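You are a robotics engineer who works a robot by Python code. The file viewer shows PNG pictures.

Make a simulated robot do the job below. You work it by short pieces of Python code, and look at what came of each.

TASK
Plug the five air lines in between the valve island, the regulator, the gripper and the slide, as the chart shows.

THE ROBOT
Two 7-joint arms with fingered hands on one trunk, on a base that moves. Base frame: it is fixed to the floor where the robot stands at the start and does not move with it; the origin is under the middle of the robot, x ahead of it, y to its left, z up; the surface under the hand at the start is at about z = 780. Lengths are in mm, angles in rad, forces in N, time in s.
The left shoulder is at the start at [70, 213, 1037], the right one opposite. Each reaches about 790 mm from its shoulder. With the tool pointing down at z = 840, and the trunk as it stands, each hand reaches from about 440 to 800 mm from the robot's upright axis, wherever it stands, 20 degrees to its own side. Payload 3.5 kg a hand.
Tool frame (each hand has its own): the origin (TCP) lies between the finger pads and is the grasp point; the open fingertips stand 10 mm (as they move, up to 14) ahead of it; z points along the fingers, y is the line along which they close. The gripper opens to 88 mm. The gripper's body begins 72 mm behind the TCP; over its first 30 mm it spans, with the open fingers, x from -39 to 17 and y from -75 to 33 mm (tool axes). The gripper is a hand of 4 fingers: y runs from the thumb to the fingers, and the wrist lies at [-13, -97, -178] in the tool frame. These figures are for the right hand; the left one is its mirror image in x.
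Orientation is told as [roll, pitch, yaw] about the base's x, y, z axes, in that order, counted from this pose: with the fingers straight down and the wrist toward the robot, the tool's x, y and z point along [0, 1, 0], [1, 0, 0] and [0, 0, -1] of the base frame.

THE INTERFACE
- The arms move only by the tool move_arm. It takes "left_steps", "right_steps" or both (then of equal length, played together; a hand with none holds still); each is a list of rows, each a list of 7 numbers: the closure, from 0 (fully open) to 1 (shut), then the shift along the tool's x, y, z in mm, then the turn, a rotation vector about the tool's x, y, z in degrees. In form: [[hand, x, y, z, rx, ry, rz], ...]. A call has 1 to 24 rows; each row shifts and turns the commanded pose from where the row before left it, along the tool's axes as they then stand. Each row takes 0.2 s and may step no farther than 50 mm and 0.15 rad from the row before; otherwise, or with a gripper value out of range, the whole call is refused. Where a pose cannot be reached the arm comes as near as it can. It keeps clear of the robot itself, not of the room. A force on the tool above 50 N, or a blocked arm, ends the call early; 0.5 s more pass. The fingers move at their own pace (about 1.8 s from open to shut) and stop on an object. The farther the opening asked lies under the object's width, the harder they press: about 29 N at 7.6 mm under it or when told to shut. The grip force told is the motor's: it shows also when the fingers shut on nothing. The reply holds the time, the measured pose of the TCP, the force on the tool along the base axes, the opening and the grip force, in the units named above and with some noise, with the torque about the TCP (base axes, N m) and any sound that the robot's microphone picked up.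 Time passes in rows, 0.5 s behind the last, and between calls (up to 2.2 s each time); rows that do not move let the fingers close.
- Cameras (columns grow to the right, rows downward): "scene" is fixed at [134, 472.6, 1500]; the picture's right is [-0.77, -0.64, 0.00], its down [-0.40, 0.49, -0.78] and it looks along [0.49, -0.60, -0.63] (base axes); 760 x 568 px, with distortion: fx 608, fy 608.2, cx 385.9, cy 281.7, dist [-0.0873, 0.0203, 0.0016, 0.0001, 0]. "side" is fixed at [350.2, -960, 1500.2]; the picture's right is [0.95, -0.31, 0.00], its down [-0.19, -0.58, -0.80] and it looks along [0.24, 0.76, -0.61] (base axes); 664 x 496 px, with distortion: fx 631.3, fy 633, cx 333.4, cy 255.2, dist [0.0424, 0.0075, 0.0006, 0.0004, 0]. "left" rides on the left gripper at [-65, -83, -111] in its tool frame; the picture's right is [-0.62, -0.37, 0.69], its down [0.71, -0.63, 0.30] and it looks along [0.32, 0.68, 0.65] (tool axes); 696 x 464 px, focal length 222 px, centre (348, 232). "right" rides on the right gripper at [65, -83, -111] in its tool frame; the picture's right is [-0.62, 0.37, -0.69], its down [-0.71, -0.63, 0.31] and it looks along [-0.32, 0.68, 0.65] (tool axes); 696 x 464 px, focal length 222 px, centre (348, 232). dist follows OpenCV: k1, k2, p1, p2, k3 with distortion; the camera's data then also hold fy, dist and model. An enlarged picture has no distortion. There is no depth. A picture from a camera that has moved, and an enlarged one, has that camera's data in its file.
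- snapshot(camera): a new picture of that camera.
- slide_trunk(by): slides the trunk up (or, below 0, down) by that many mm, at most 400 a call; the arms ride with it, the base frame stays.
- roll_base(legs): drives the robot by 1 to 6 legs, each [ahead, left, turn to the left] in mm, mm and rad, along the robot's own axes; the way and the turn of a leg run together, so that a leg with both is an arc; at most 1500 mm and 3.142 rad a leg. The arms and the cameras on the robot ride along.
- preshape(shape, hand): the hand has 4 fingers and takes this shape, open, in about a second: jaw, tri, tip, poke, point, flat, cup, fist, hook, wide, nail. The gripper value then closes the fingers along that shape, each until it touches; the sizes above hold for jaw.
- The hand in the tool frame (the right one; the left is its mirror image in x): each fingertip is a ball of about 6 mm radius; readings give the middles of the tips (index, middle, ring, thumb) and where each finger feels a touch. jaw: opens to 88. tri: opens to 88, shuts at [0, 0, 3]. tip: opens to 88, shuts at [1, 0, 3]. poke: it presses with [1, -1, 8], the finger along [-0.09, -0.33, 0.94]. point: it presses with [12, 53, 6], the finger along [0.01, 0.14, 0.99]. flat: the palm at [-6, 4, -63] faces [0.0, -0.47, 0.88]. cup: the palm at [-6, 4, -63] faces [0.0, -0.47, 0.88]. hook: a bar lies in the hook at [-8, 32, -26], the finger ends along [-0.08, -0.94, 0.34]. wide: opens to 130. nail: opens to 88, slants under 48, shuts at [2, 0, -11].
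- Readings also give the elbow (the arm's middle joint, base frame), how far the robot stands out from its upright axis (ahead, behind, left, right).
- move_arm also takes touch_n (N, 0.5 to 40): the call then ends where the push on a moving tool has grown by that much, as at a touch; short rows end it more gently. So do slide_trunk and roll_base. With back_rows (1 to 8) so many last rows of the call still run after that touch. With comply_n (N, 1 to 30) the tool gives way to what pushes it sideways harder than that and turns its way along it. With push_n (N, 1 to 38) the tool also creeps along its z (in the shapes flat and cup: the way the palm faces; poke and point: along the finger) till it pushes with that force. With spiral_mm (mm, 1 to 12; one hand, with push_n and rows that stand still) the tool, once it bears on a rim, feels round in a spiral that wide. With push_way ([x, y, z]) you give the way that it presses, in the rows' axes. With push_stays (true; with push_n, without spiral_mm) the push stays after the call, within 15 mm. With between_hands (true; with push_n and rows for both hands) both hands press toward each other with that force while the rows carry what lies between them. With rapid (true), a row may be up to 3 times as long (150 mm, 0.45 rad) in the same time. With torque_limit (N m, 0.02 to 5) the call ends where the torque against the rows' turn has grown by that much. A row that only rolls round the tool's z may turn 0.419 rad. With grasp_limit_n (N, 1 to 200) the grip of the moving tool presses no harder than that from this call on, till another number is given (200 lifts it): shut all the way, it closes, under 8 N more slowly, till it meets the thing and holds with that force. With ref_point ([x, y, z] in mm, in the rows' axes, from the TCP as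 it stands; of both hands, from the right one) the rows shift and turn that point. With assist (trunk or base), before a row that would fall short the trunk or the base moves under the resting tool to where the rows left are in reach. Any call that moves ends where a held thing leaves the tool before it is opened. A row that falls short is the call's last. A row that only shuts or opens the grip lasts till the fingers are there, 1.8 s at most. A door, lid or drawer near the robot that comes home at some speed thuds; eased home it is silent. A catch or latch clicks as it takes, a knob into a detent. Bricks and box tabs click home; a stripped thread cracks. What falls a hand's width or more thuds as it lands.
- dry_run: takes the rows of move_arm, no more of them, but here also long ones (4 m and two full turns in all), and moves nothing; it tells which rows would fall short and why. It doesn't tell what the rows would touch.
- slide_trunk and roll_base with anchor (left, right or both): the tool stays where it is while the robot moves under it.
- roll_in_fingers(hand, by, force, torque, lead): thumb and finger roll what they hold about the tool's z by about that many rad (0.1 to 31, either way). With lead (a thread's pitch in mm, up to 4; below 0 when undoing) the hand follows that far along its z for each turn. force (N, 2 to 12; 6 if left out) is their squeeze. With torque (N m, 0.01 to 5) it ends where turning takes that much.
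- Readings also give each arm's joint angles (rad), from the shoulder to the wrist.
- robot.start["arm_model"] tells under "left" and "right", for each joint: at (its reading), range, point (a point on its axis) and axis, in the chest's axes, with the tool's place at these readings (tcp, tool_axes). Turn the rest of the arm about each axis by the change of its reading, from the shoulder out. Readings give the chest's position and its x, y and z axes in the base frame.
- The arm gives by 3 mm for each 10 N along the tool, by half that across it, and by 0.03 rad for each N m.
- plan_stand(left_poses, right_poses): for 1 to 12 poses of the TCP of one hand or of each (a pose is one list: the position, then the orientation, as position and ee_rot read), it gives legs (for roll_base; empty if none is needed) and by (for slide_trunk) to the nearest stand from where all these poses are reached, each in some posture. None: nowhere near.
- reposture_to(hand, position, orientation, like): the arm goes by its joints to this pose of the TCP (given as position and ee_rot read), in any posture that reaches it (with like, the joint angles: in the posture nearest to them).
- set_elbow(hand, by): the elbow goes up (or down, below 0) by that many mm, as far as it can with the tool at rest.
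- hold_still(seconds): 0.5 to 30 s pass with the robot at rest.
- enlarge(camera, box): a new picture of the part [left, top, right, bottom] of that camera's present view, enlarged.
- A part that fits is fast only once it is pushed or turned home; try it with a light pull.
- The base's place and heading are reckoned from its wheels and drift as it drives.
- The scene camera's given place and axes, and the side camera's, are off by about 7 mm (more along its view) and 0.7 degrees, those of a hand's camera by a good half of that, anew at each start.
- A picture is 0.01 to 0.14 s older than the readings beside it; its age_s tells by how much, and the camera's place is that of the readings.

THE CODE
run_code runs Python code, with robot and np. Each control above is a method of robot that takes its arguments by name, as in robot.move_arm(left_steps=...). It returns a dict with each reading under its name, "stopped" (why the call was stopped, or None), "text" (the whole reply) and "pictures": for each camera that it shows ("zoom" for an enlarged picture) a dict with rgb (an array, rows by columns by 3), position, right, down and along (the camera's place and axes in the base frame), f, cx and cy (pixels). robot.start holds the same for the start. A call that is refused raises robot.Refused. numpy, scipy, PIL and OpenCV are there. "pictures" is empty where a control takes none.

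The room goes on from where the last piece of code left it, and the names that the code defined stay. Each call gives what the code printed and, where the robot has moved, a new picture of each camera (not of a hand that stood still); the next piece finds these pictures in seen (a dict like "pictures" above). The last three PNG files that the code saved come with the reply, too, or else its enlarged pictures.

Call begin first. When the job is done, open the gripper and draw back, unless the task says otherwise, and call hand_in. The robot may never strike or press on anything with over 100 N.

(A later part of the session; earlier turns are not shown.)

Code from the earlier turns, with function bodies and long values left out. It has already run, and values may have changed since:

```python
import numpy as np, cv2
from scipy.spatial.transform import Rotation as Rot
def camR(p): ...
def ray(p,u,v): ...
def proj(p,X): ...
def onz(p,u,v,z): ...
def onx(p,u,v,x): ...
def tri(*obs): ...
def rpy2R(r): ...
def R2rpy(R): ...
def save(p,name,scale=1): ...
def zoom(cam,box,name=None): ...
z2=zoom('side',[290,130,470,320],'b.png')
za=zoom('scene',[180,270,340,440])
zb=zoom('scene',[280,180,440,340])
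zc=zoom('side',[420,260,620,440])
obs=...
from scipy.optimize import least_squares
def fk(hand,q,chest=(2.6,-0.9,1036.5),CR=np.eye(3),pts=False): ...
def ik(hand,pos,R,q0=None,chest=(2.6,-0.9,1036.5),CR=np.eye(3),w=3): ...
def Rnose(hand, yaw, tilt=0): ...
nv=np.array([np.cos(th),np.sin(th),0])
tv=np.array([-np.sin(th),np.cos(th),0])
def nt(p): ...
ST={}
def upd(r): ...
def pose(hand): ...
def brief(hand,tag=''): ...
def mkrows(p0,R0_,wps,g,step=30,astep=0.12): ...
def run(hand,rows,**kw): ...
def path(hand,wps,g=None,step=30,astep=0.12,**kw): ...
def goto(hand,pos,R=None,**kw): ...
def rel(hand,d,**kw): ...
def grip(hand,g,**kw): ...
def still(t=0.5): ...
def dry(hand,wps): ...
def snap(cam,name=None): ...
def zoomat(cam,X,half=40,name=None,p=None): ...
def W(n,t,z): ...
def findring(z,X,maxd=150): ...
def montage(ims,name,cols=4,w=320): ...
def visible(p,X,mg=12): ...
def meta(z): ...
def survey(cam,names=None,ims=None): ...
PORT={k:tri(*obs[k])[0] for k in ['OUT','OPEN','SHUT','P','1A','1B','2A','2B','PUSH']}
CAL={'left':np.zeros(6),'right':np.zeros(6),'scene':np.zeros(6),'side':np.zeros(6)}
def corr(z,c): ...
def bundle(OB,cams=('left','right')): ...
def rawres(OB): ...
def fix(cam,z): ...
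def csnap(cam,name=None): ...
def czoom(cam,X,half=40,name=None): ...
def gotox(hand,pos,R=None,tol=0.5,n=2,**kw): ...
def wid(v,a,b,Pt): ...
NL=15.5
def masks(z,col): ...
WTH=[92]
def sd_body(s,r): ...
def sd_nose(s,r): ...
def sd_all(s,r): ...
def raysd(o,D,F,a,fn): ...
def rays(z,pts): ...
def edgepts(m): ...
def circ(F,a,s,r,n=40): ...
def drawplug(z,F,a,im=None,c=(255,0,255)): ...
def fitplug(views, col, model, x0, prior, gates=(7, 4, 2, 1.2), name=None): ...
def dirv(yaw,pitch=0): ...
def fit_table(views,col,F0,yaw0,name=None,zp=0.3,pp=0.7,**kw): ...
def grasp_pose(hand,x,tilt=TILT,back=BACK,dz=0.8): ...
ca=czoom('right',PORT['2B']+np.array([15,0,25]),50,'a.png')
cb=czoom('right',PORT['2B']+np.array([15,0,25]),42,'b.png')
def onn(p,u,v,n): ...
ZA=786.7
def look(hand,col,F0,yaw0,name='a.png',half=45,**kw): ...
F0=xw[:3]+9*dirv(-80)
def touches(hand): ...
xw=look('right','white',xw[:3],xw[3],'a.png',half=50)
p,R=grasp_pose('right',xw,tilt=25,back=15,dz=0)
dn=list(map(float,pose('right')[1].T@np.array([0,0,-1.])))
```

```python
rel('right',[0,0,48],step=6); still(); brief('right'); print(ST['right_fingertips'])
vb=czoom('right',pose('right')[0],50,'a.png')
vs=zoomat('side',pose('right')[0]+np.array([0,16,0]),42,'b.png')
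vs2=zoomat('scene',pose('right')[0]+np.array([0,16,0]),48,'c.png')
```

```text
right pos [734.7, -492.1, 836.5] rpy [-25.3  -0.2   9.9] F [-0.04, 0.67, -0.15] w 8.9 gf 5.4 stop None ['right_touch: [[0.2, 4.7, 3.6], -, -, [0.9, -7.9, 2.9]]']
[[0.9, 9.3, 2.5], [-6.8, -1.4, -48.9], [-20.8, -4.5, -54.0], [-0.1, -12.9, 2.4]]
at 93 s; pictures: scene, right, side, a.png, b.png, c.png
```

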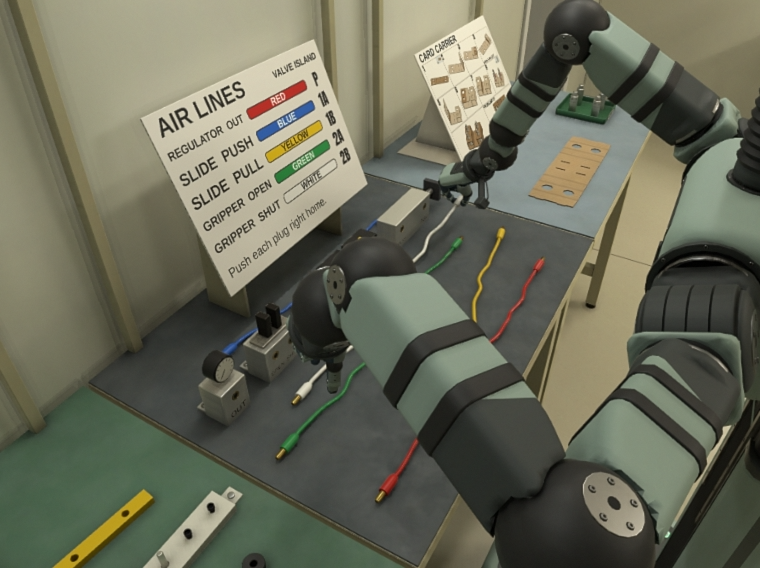

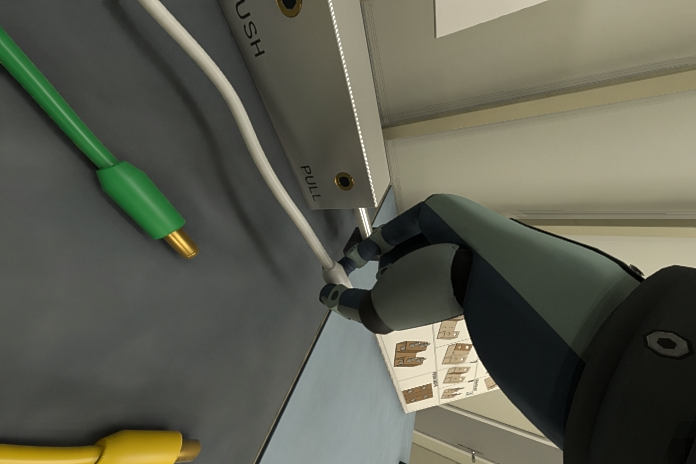

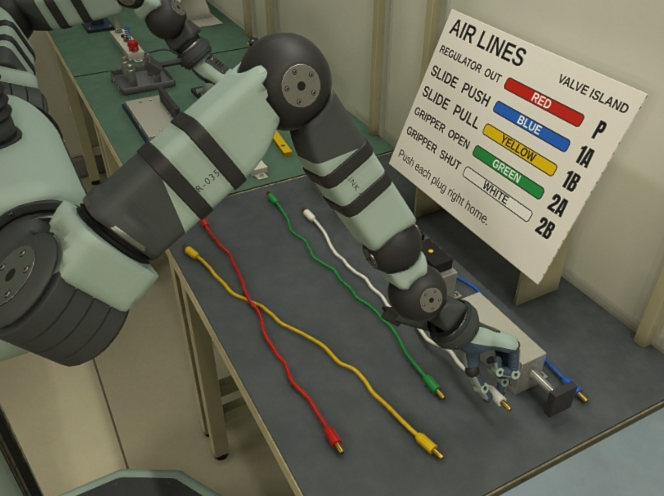

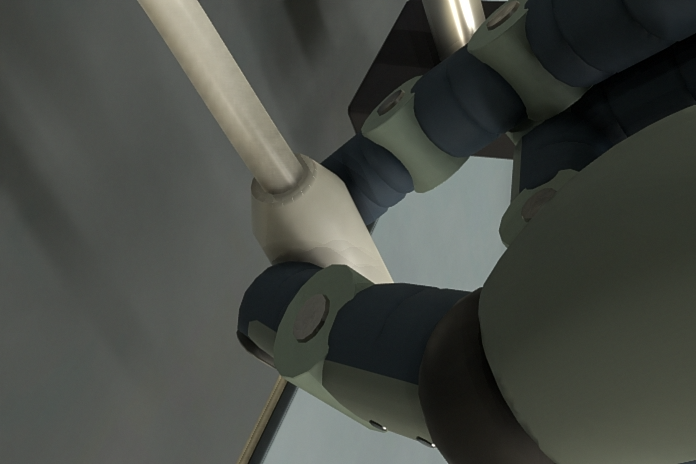

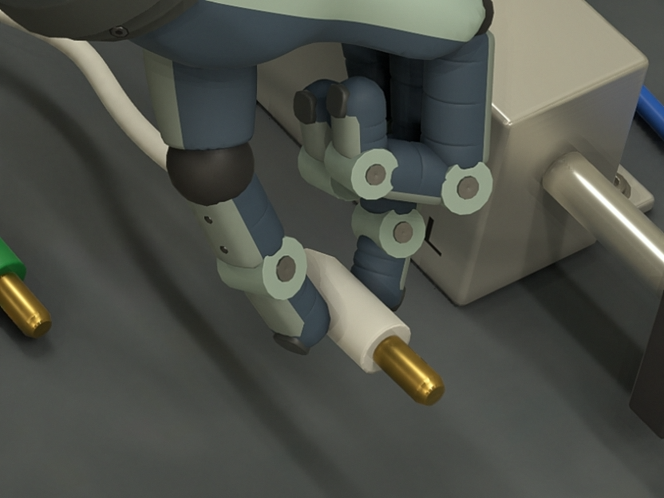

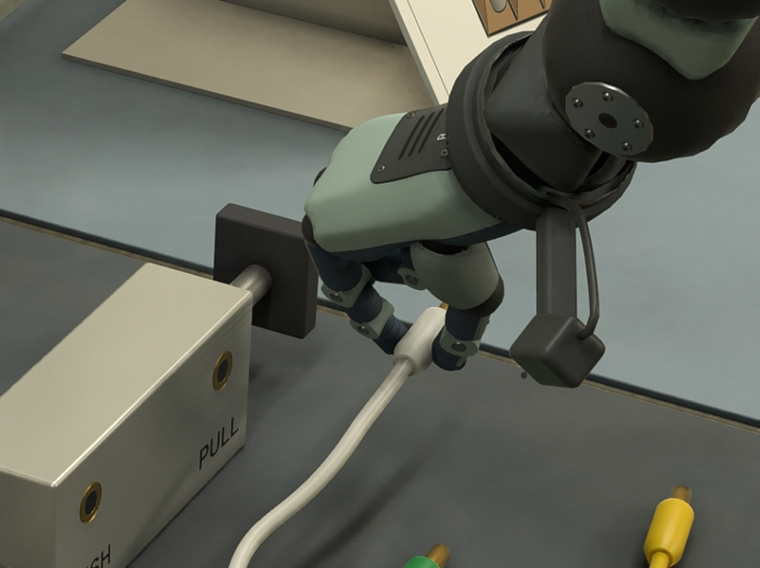

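```python
YAW=9.85; an=dirv(YAW)
def front(k,d,dz=0): return PORT[k]-d*an+np.array([0,0,dz])
path('right',[(W(600,-500,860),Rnose('right',-40,25)),(W(600,-400,850),Rnose('right',0,25)),(front('2B',62,4),Rnose('right',YAW,25))],step=18,astep=0.08); still(); brief('right')
wl=[(W(560,-150,930),Rnose('left',70,0))]
print(dry('left',wl)); path('left',wl); still(); brief('left'); print(ST['left_elbow'])
```

```text
right pos [689.6, -251.9, 830.8] rpy [-24.8  -0.2  99.4] F [0.05, -0.23, 0.12] w 8.4 gf 5.2 stop None ['right_touch: [[0.1, 5.9, 3.3], -, -, [0.7, -8.5, 2.6]]']
every row is in reach
left fingertips at the last pose, as now bent (base frame): [[598.0, -66.0, 928.0], [603.0, -53.0, 928.0], [579.0, -30.0, 978.0], [555.0, -43.0, 928.0]]
 left pos [574.3, -49.5, 930.9] rpy [  0.1   0.1 -20.3] F [-0.05, 0.11, 0.0] w 34.7 gf 0.1 stop None ['right_touch: [[0.3, 4.7, 3.6], -, -, [0.2, -7.8, 4.0]]']
[317.2, 174.2, 1248.2]
at 100 s; pictures: scene, right, left, side
```

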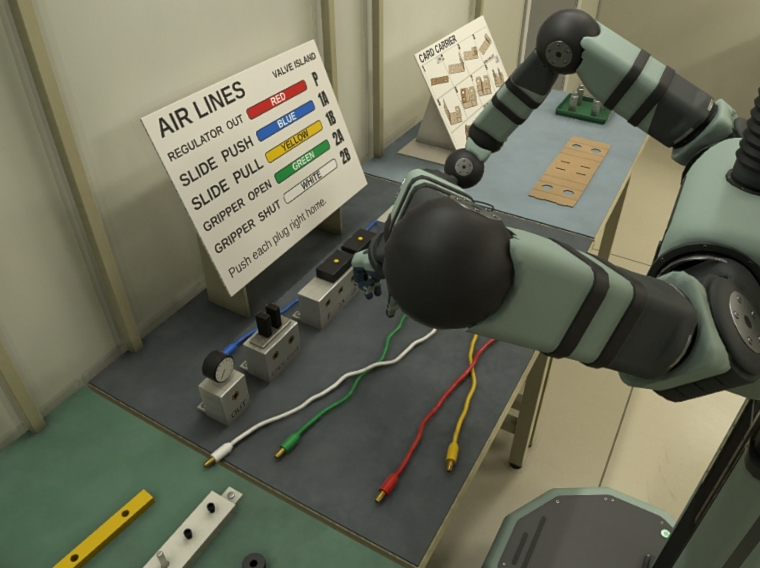

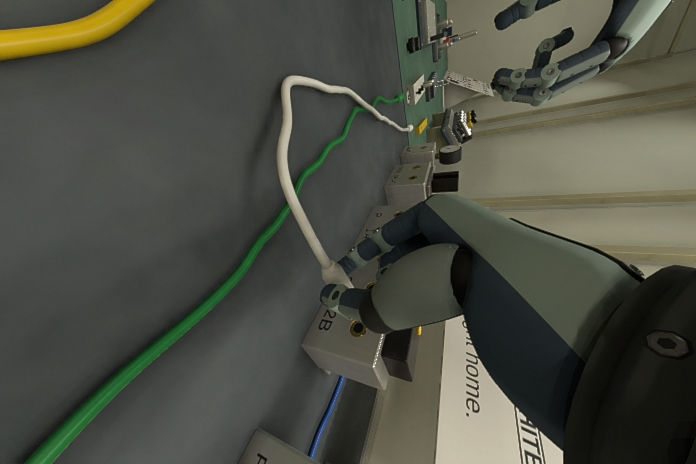

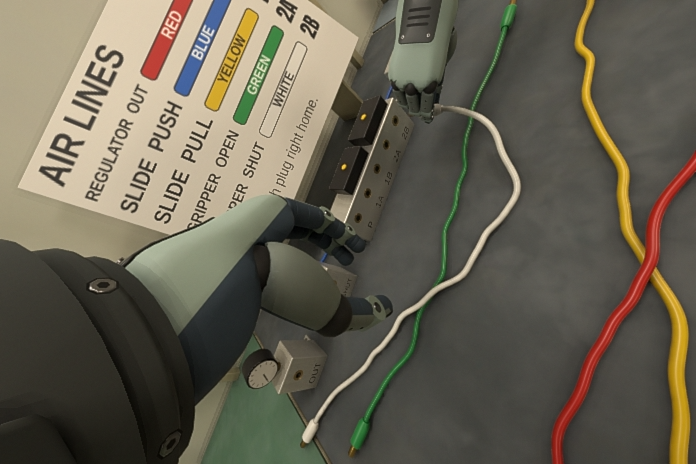

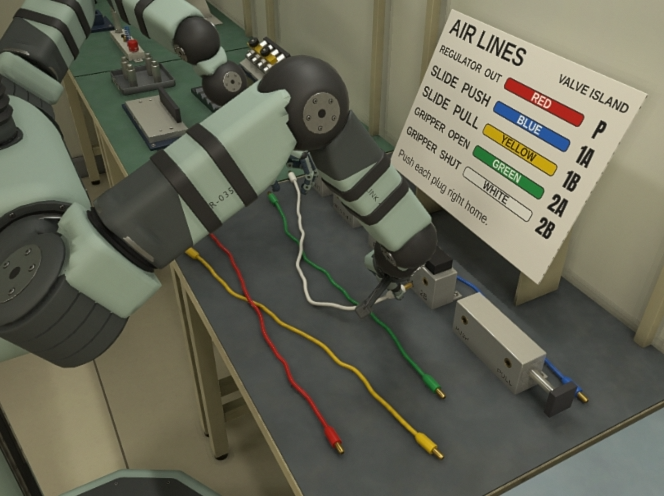

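```python
c=front('2B',25,2)
vl=czoom('left',c,40,'a.png'); vr=czoom('right',c,55,'b.png'); vs=zoomat('side',c+np.array([0,16,0]),42,'c.png')
```

```text
at 100 s; pictures: a.png, b.png, c.png
```

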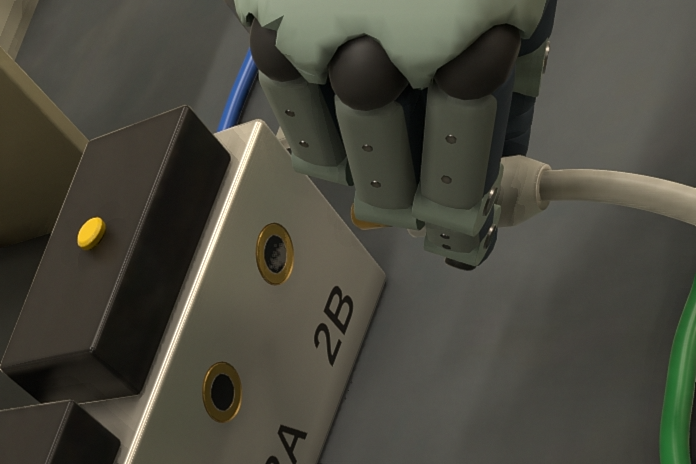

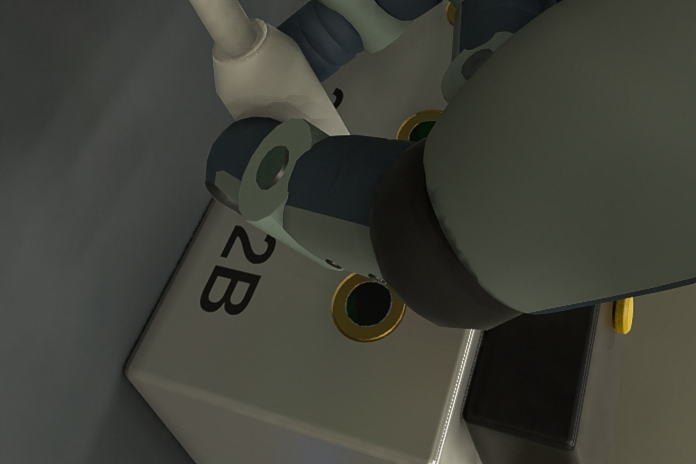

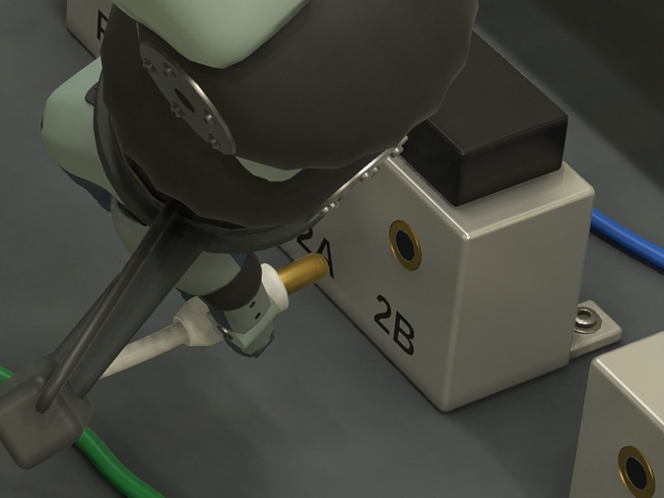

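```python
FO={'scene':[],'side':[]}
for cam,zs in [('scene',[za,zb]),('side',[z2,zc])]:
    for k,o in obs.items():
        for (z,u,v) in o:
            if any(z is zz for zz in zs) and k in PORT:
                Xg=onn(z,u,v,697); b=findring(z,Xg)
                FO[cam].append((z,PORT[k],np.array(b[1][0]) if b and b[0]<5 else np.array([u,v],float),k,bool(b)))
FO['side'].append((zc,PORT['PULL'],np.array(findring(zc,onn(zc,301,284,697))[1][0]),'PULL',True))
F_=np.array([737.409,-501.274,786.769])
FO['side'].append((zc,F_+15.5*dirv(-80.1),np.array([281.5,462.5]),'tip',True))
FO['scene'].append((zb,F_-30*dirv(-80.1),np.array([703.5,158.5]),'rear',True))
for cam in FO:
    f=lambda c:np.concatenate([(proj(corr(z,c),X)-uv)/1.0 for z,X,uv,k,_ in FO[cam]]+[c/np.array([12,12,12,.015,.015,.015])])
    s=least_squares(f,np.zeros(6),x_scale=[1,1,1,.001,.001,.001],loss='soft_l1'); CAL[cam]=s.x
    print(cam,s.x,[(k,b,(proj(corr(z,s.x),X)-uv).round(1).tolist()) for z,X,uv,k,b in FO[cam]])
src8=r'''
def tolocal(z,k,maxe=4):
    # shift the camera sideways so that the ring of port k falls where it is seen
    b=findring(z,PORT[k])
    if not b: return z,None
    d=(PORT[k]-z['position'])@z['along']; e=(proj(z,PORT[k])-np.array(b[1][0]))*d/z['f']
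    if np.linalg.norm(e)>maxe: return z,None
    z=dict(z); z['position']=z['position']+e[0]*z['right']+e[1]*z['down']; return z,e
def fit_free(views,col,F0,yaw0,pit0=0,name=None,pri=(3,3,3,8,12),**kw):
    x,ng=fitplug(views,col,lambda x,i:(x[:3],dirv(x[3],x[4])),[*F0,yaw0,pit0],pri,name=name,**kw)
    return x,ng
def relport(x,k):
    tip=x[:3]+NL*dirv(x[3],x[4]); B=np.array([an,np.cross([0,0,1],an),[0,0,1]])
    return B@(tip-PORT[k])
'''
open('h8.py','w').write(src8); exec(src8)
vs=czoom('side',c,42); vs,e=tolocal(vs,'2B'); print(e)
vl2,e=tolocal(vl,'2B'); print(e); vr2,e=tolocal(vr,'2B'); print(e)
p,R=pose('right'); F0=p+3*R[:,2]+16*an
WTH[0]=75
x,ng=fit_free([vs,vr2,vl2],'white',F0,YAW,5,'a.png'); print(x,ng,relport(x,'2B'),R.T@(x[:3]-p))
```

```text
scene [-7.418 -1.838 12.813  0.017  0.004 -0.006] [('OUT', True, [0.5, -0.4]), ('OPEN', True, [-0.1, 0.0]), ('SHUT', True, [0.0, -0.0]), ('P', False, [-0.2, 0.5]), ('1A', False, [-0.9, 0.4]), ('1B', False, [0.2, 0.4]), ('2A', False, [0.1, -0.5]), ('2B', False, [0.1, -0.3]), ('PUSH', False, [-0.7, -0.4]), ('rear', True, [1.0, 0.2])]
side [ 0.148  3.482  0.37  -0.001  0.007  0.001] [('OUT', False, [-0.1, -0.1]), ('OPEN', False, [0.4, 0.6]), ('SHUT', False, [-0.1, -0.2]), ('P', False, [-0.2, -0.2]), ('1A', False, [0.1, -0.2]), ('1B', False, [-0.1, 0.2]), ('2A', True, [-0.0, -0.3]), ('2B', True, [0.2, 0.1]), ('PUSH', True, [0.0, -0.0]), ('PULL', True, [-0.8, 0.1]), ('tip', True, [0.5, 0.1])]
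[-0.154 -0.195]
[-0.184  0.669]
None
[ 708.468 -247.259  825.435   16.227    2.208] 137 [-27.074   2.958   1.955] [-17.151   1.135  12.651]
at 100 s; pictures: none, as the robot has not moved
```

View /workdir/runs/start0/a.png

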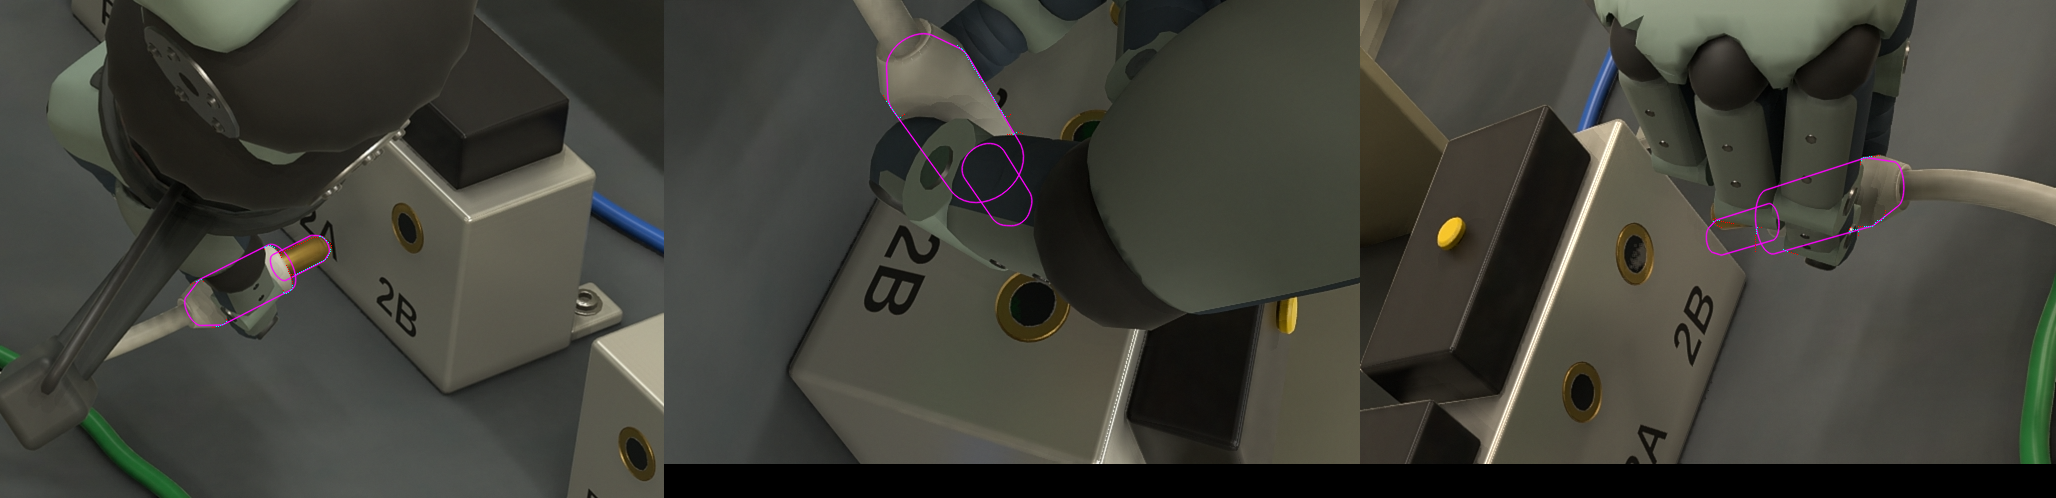

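```python
Xr,e=tri((vs,188,314),(vr2,238,42),(vl2,543,184)); print(nt(Xr),e)
Xt,e=tri((vs,323,247),(vl2,355,212)); print(nt(Xt),e, np.linalg.norm(Xt-Xr))
a=(Xt-Xr)/np.linalg.norm(Xt-Xr); yw=np.degrees(np.arctan2(a[1],a[0])); pt=np.degrees(np.arcsin(a[2])); print(yw,pt)
src9=r'''
def sheet(ims,name,w=690):
    ims=[cv2.resize(im,(w,int(im.shape[0]*w/im.shape[1])),interpolation=cv2.INTER_AREA) if im.shape[1]>700 else im for im in ims]
    H=max(i.shape[0] for i in ims); Wd=max(i.shape[1] for i in ims)
    ims=[cv2.copyMakeBorder(i,0,H-i.shape[0],0,Wd-i.shape[1],0) for i in ims]
    if len(ims)==1: return save(ims[0],name)
    if len(ims)%2: ims.append(np.zeros_like(ims[0]))
    save(np.vstack([np.hstack(ims[i:i+2]) for i in range(0,len(ims),2)]),name)
def whiteedges(z):
    im=cv2.GaussianBlur(z['rgb'],(0,0),1.2); g=cv2.cvtColor(im,cv2.COLOR_RGB2GRAY)
    ed=cv2.Canny(g,8,22,L2gradient=True); gx=cv2.Sobel(g,cv2.CV_32F,1,0); gy=cv2.Sobel(g,cv2.CV_32F,0,1)
    v,u=np.nonzero(ed); k=(u>6)&(v>6)&(u<g.shape[1]-7)&(v<g.shape[0]-7); u,v=u[k],v[k]
    n=np.c_[gx[v,u],gy[v,u]]; n/=np.linalg.norm(n,axis=1)[:,None]+1e-9
    c=im[np.round(v+4*n[:,1]).astype(int),np.round(u+4*n[:,0]).astype(int)].astype(float)
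    ok=(c[:,0]>=c[:,1]*0.985)&(c[:,2]>0.68*c[:,0])&(c[:,0]>55)
    return np.c_[u,v][ok].astype(float)[::2],n[ok][::2]
def fitplug(views,col,model,x0,prior,gates=(5,3,2,1.2),name=None):
    data=[]
    for i,z in enumerate(views):
        mb,mn=masks(z,col)
        for m,fn in ([(mb|mn,sd_all)] if col=='yellow' else [(mb,sd_body),(mn,sd_nose)]):
            nrm=None
            if col=='white' and fn is sd_body: p,nrm=whiteedges(z)
            else:
                p=edgepts(m)
                if len(p):
                    g=cv2.GaussianBlur(m.astype(np.float32),(0,0),2); ui,vi=p.astype(int).T
                    nrm=np.c_[cv2.Sobel(g,cv2.CV_32F,1,0)[vi,ui],cv2.Sobel(g,cv2.CV_32F,0,1)[vi,ui]]; nrm/=np.linalg.norm(nrm,axis=1)[:,None]+1e-9
            if len(p): data.append((i,p,rays(z,p),fn,rays(z,p+2*nrm)))
    x=np.array(x0,float)
    for gate in gates:
        sel=[]
        for i,p,D,fn,D2 in data:
            F,a=model(x,i); o=views[i]['position']; d,s=raysd(o,D,F,a,fn); d2,_=raysd(o,D2,F,a,fn)
            mmpp=np.linalg.norm(D2-D,axis=1)*np.linalg.norm(F-o)
            k=(np.abs(d)<gate)&(s>-29)&((d-d2)/mmpp>0.8)
            if k.any(): sel.append((i,p[k],D[k],fn))
        def res(x):
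            out=[]
            for i,p,D,fn in sel:
                F,a=model(x,i); d=raysd(views[i]['position'],D,F,a,fn)[0]+(0.15 if fn is sd_nose else 0.05)
                c=np.where(d>0,gate*0.35,gate*0.25); out.append(np.sign(d)*c*np.sqrt(np.log1p((d/c)**2))/0.6)
            return np.concatenate(out+[(x-np.array(x0))/np.array(prior)])
        x=least_squares(res,x,x_scale=np.array(prior),max_nfev=25).x
    ims=[drawplug(z,*model(x,i)) for i,z in enumerate(views)]; ng=[0]*len(views)
    for i,p,D,fn in sel:
        d=raysd(views[i]['position'],D,*model(x,i),fn)[0]
        for q,dd in zip(p,d): ims[i][int(q[1]),int(q[0])]=(0,255,255) if abs(dd)<0.45 else (255,0,0)
        ng[i]+=int((np.abs(d)<0.45).sum())
    if name: sheet(ims,name)
    return x,ng
'''
open('h9.py','w').write(src9); exec(src9)
x,ng=fit_free([vs,vr2,vl2],'white',Xr+30*a,yw,pt,'a.png',gates=(2.5,1.5,1)); print(x,ng,relport(x,'2B'),R.T@(x[:3]-p))
```

```text
[ 622.845 -369.528  823.398] [0.2, 0.7, 0.5]
[ 667.965 -368.855  829.838] [0.6, 0.6] 45.582628568709985
10.853863674048522 8.121953025252187
[ 706.511 -250.231  827.761    9.99     8.483] [60, 126, 37] [-29.572  -1.318   5.97 ] [-15.915  -1.451   9.512]
at 100 s; pictures: a.png
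```

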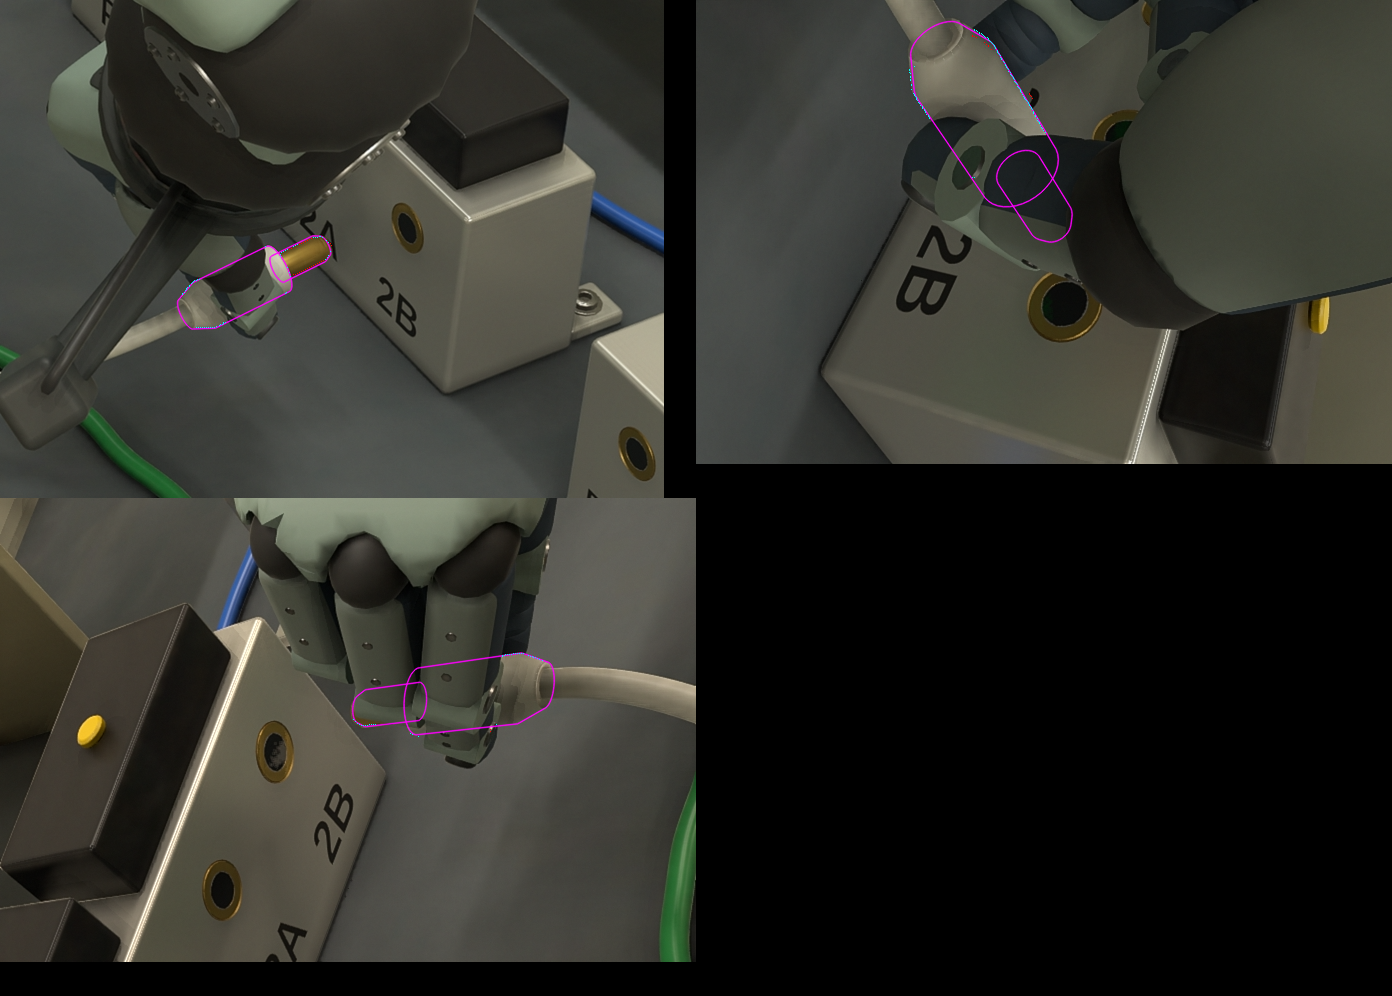

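```python
src10=r'''
INH={}
def setinh(hand,x):
    p,R=pose(hand); INH[hand]=(R.T@(x[:3]-p),R.T@dirv(x[3],x[4]))
def predicted(hand):
    p,R=pose(hand); F=p+R@INH[hand][0]; a=R@INH[hand][1]
    return np.r_[F,np.degrees(np.arctan2(a[1],a[0])),np.degrees(np.arcsin(a[2]))]
def aligned(hand,k,d,rot=1.0,dz=0):
    x=predicted(hand); p,R=pose(hand); a=dirv(x[3],x[4]); tip=x[:3]+NL*a
    ax=np.cross(a,an); s=np.linalg.norm(ax); Q=Rot.from_rotvec(ax/max(s,1e-9)*np.arcsin(s)*rot).as_matrix()
    return front(k,d,dz)+Q@(p-tip),Q@R
def measure(hand,col,k,cams,name='a.png',gates=(3,2,1.2),pri=(2,2,2,5,6),keep=True):
    x0=predicted(hand); c=(x0[:3]+PORT[k])/2-8*an; V=[]
    for cam in cams:
        z=czoom(cam,c,{'side':42,'scene':48}.get(cam,55 if cam==hand else 40)); z,e=tolocal(z,k)
        if e is None:
            for k2 in sorted(PORT,key=lambda q:np.linalg.norm(PORT[q]-PORT[k]))[1:3]:
                if np.linalg.norm(PORT[k2]-PORT[k])<45:
                    z,e=tolocal(z,k2)
                    if e is not None: break
        V.append(z); print(cam,'ring shift',e,end='; ')
    x,ng=fit_free(V,col,x0[:3],x0[3],x0[4],name,pri=pri,gates=gates)
    print('\n',k,'tip rel',relport(x,k),'yaw %.1f pitch %.1f'%(x[3]-YAW,x[4]),ng,'| predicted',relport(x0,k))
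    if keep: setinh(hand,x)
    global LV; LV=V
    return x
'''
open('h10.py','w').write(src10); exec(src10)
setinh('right',x)
goto('right',*aligned('right','2B',6),step=6); still(); brief('right')
x=measure('right','white','2B',['side','right','left'])
```

```text
right pos [713.4, -245.8, 828.4] rpy [-16.4  -0.5  99.5] F [0.3, -0.35, -0.16] w 8.3 gf 5.4 stop None ['right_touch: [[0.7, 4.8, 2.4], -, -, [-0.3, -8.8, 3.9]]']
side ring shift None; right ring shift None; left ring shift [-0.202  0.639]; 
 2B tip rel [-5.329  0.167 -0.469] yaw -0.4 pitch -0.1 [55, 132, 33] | predicted [-3.91   0.236 -0.291]
at 103 s; pictures: scene, right, side, a.png
```

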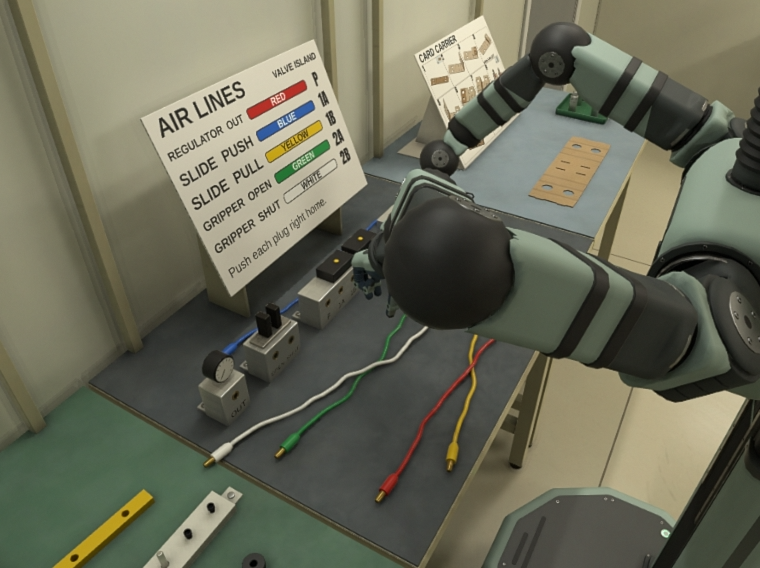

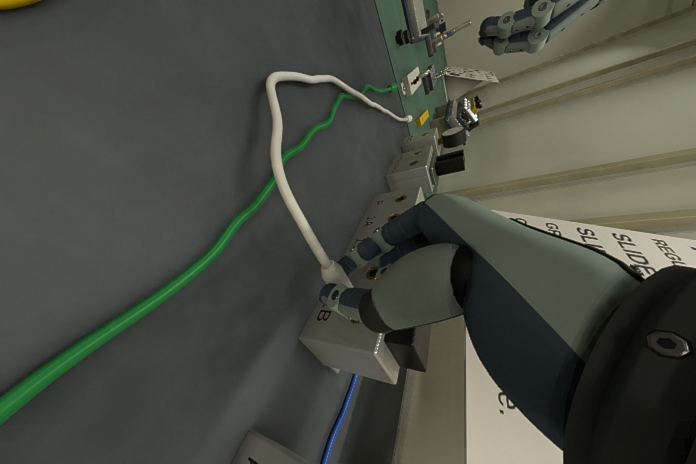

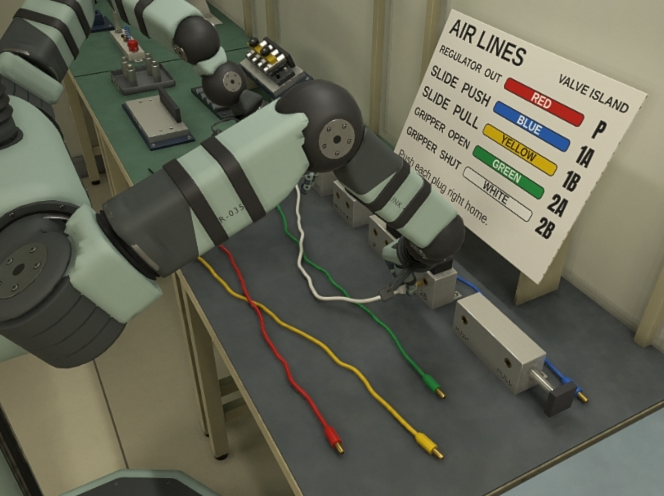

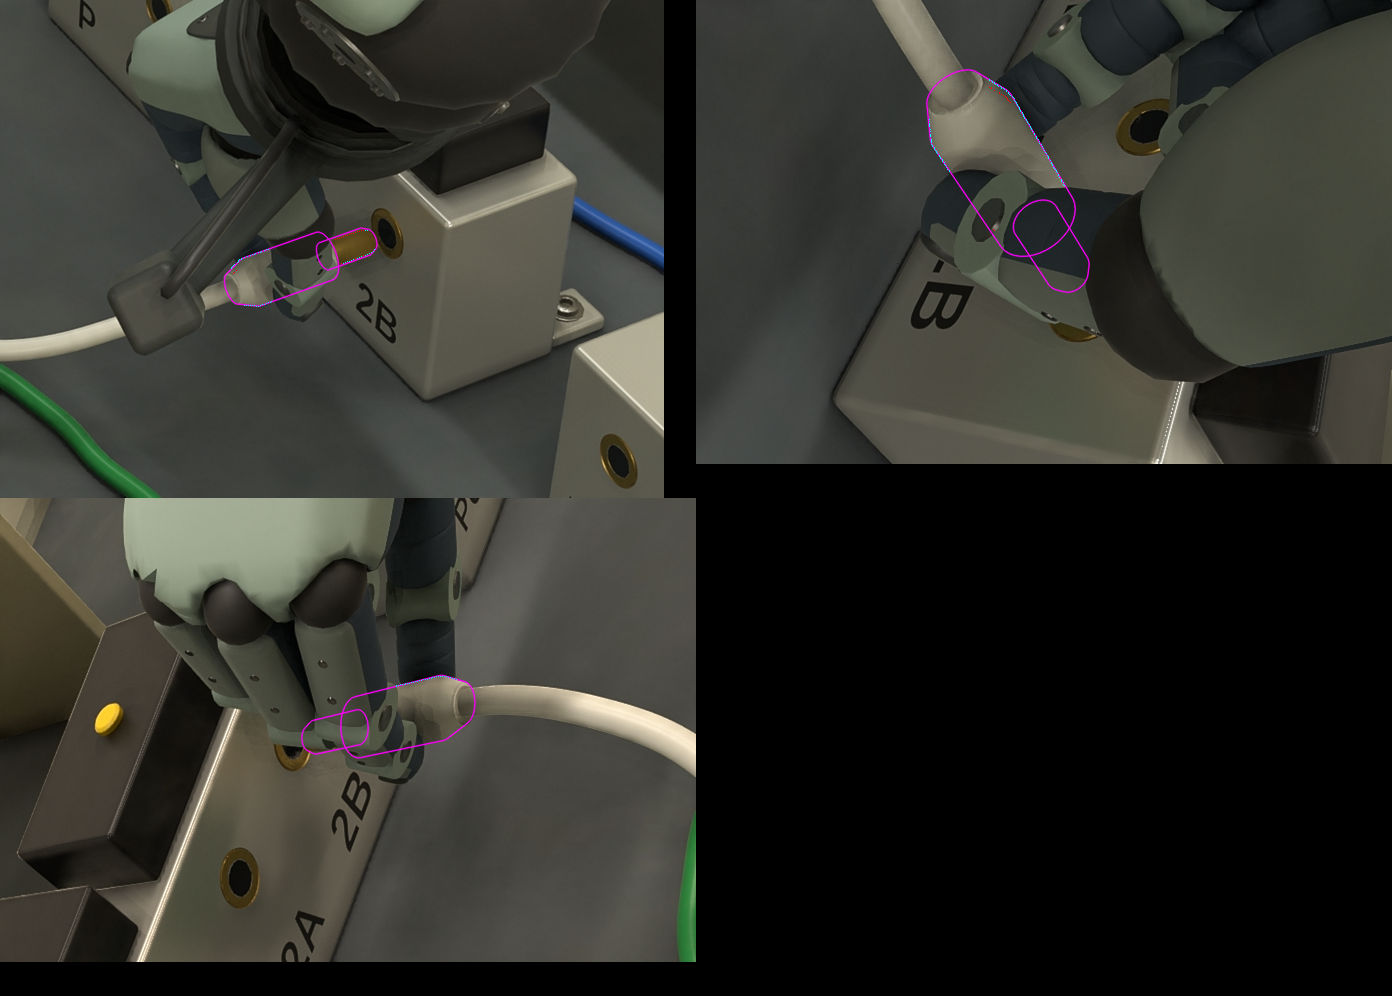

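```python
def Fn(hand): 
    f=np.array(ST.get(hand+'_mean force',ST[hand+'_wrist_force'])); return np.array([f@an,f@np.cross([0,0,1],an),f[2]])
rel('right',an*3+np.array([0,0,0.4])); print(relport(predicted('right'),'2B'))
rel('right',an*19,step=1.5,touch_n=4); brief('right'); print(relport(predicted('right'),'2B'),Fn('right'))
x=measure('right','white','2B',['side','right','left'])
```

```text
[-3.255  0.416 -0.469]
STOPPED stopped in row 9 (right hand): the force on the tool changed by as much as was asked; the commanded pose now lies on the row's line, as far along as the tool got
 right pos [724.5, -243.1, 830.1] rpy [-16.4  -0.5  99.5] F [-2.0, -0.4, 0.1] w 7.7 gf 10.2 stop stopped in row 9 (right hand): the force on the tool changed by as much as was asked; the commanded pose now lies on the row's line, as far along as the tool got ['right_touch: [[1.1, 5.2, 3.3], -, -, [1.1, -7.6, 2.5]]']
[6.07  0.928 1.231] [-2.039 -0.052  0.1  ]
side ring shift None; right ring shift None; left ring shift [-0.138  0.479]; 
 2B tip rel [ 4.979 -0.173  0.43 ] yaw -2.3 pitch -1.8 [37, 126, 41] | predicted [6.07  0.928 1.231]
at 106 s; pictures: scene, right, side, a.png
```

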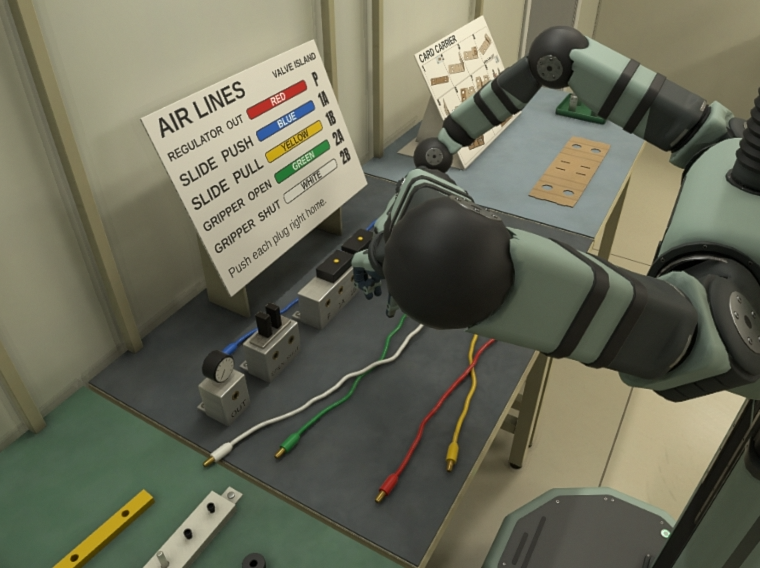

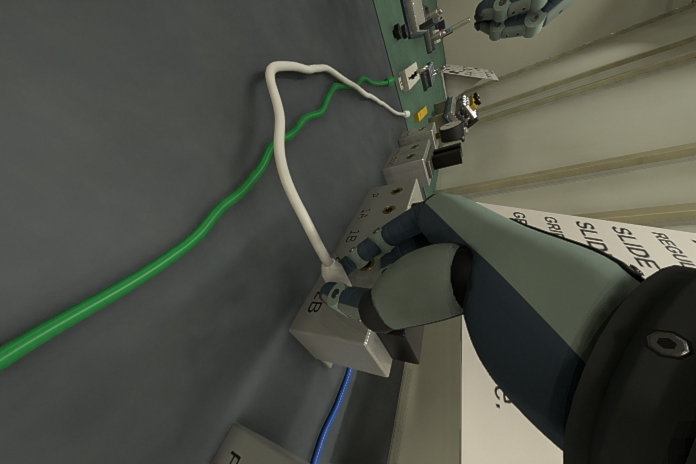

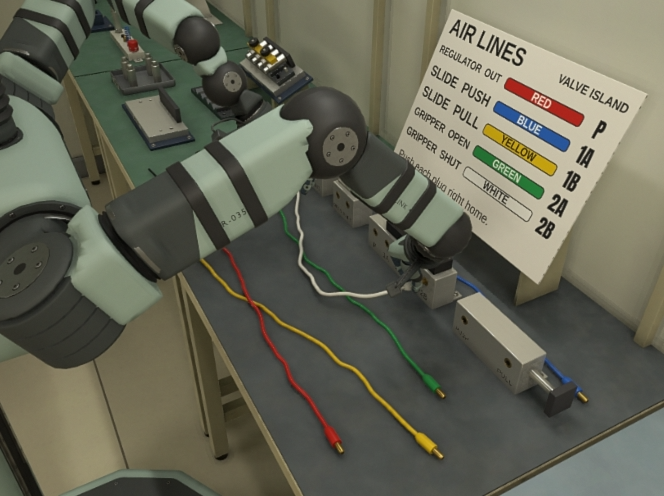

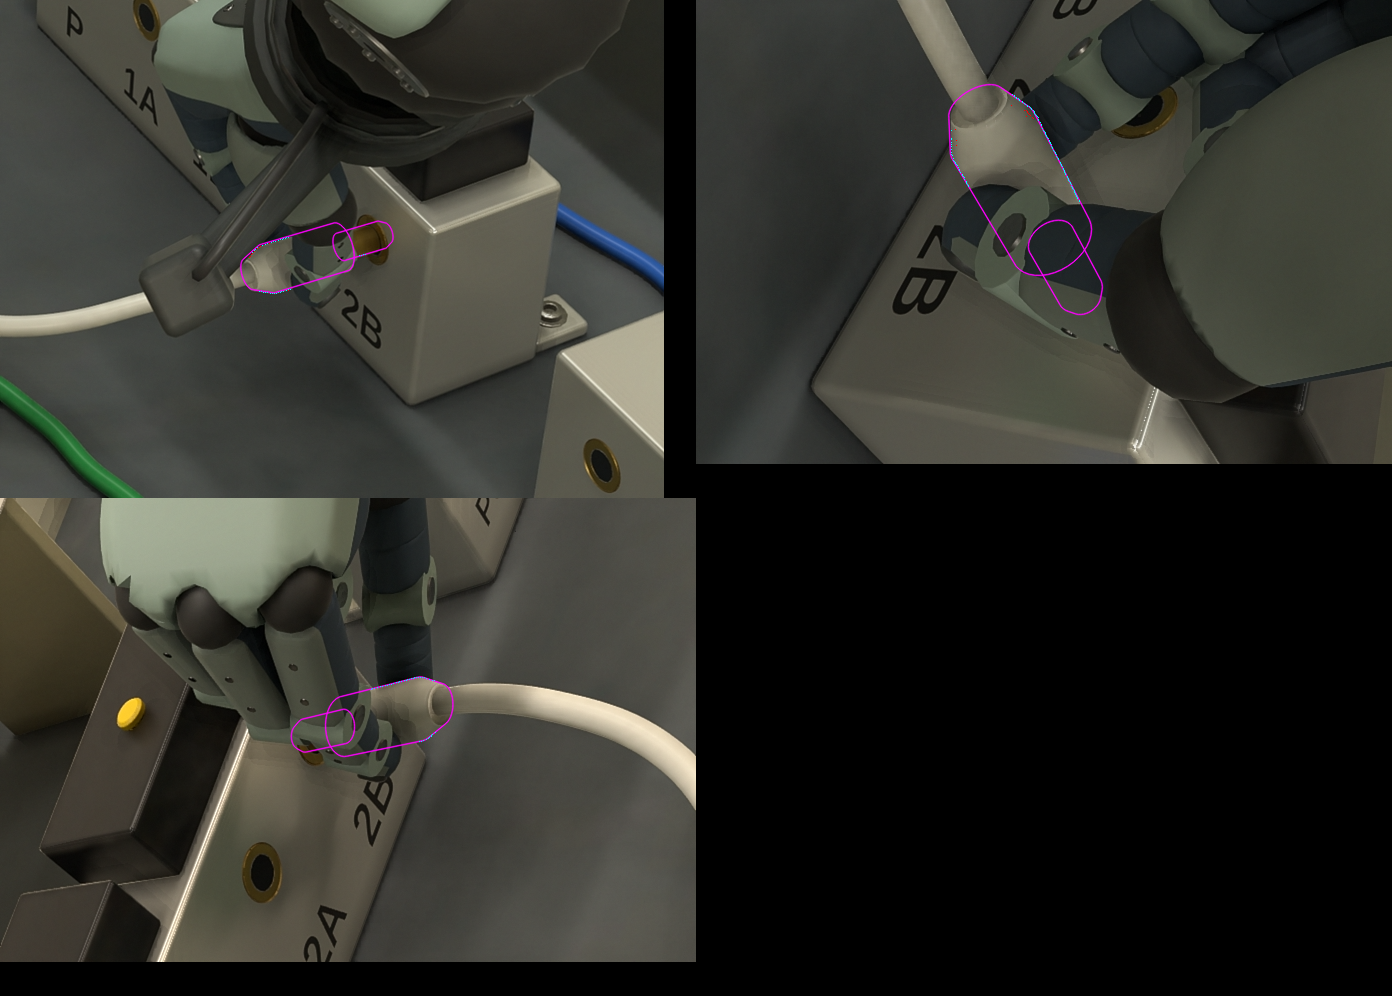

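```python
run('right',[[1.0,0,0,0,0,0,0]]*2,grasp_limit_n=30); brief('right'); print(relport(predicted('right'),'2B'),Fn('right'))
for i in range(4):
    r=rel('right',an*2+(np.array([0,0,-0.6])-0.5*tv if i==0 else 0),step=1,touch_n=10); brief('right'); print(relport(predicted('right'),'2B'),Fn('right'))
    if r['stopped'] or Fn('right')[0]<-10: break
x=measure('right','white','2B',['side','right','left'])
```

```text
right pos [724.8, -243.6, 829.9] rpy [-16.4  -0.5  99.5] F [-1.75, -0.52, -0.18] w 6.6 gf 23.6 stop None ['right_touch: [[0.6, 6.3, 3.0], -, -, [1.0, -7.3, 1.9]]']
[ 5.189 -0.717  0.23 ] [-1.813 -0.213 -0.18 ]
 right pos [724.2, -243.4, 830.1] rpy [-16.4  -0.6  99.7] F [-4.0, 0.0, -0.2] w 6.1 gf 29.2 stop None ['right_touch: [[1.2, 7.0, 3.1], -, -, [1.9, -7.2, 2.1]]']
[ 4.635 -0.319  0.396] [-3.941  0.684 -0.2  ]
 right pos [726.4, -242.5, 828.9] rpy [-16.4  -0.5  99.8] F [-5.0, 0.4, 0.9] w 5.9 gf 28.9 stop None ['right_touch: [[0.3, 5.8, 3.2], -, -, [1.3, -7.1, 1.7]]']
[ 6.959  0.217 -0.801] [-4.858  1.249  0.9  ]
 right pos [728.7, -242.8, 828.3] rpy [-16.2  -0.4  99.6] F [-4.9, -2.2, 0.4] w 5.9 gf 29.0 stop None ['right_touch: [[1.1, 6.6, 2.8], -, -, [0.5, -7.0, 2.2]]']
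[ 9.143 -0.575 -1.52 ] [-5.204 -1.329  0.4  ]
 right pos [728.8, -242.9, 828.4] rpy [-16.   -0.4  99.7] F [-6.2, -3.7, 0.5] w 5.9 gf 28.7 stop None ['right_touch: [[1.2, 6.4, 2.8], -, -, [0.7, -6.9, 1.7]]']
[ 9.218 -0.628 -1.482] [-6.742 -2.585  0.5  ]
side ring shift None; right ring shift None; left ring shift [-0.268  0.362]; 
 2B tip rel [ 8.833 -0.433 -0.173] yaw -3.6 pitch -0.1 [35, 114, 44] | predicted [ 9.218 -0.628 -1.482]
at 110 s; pictures: scene, right, side, a.png
```

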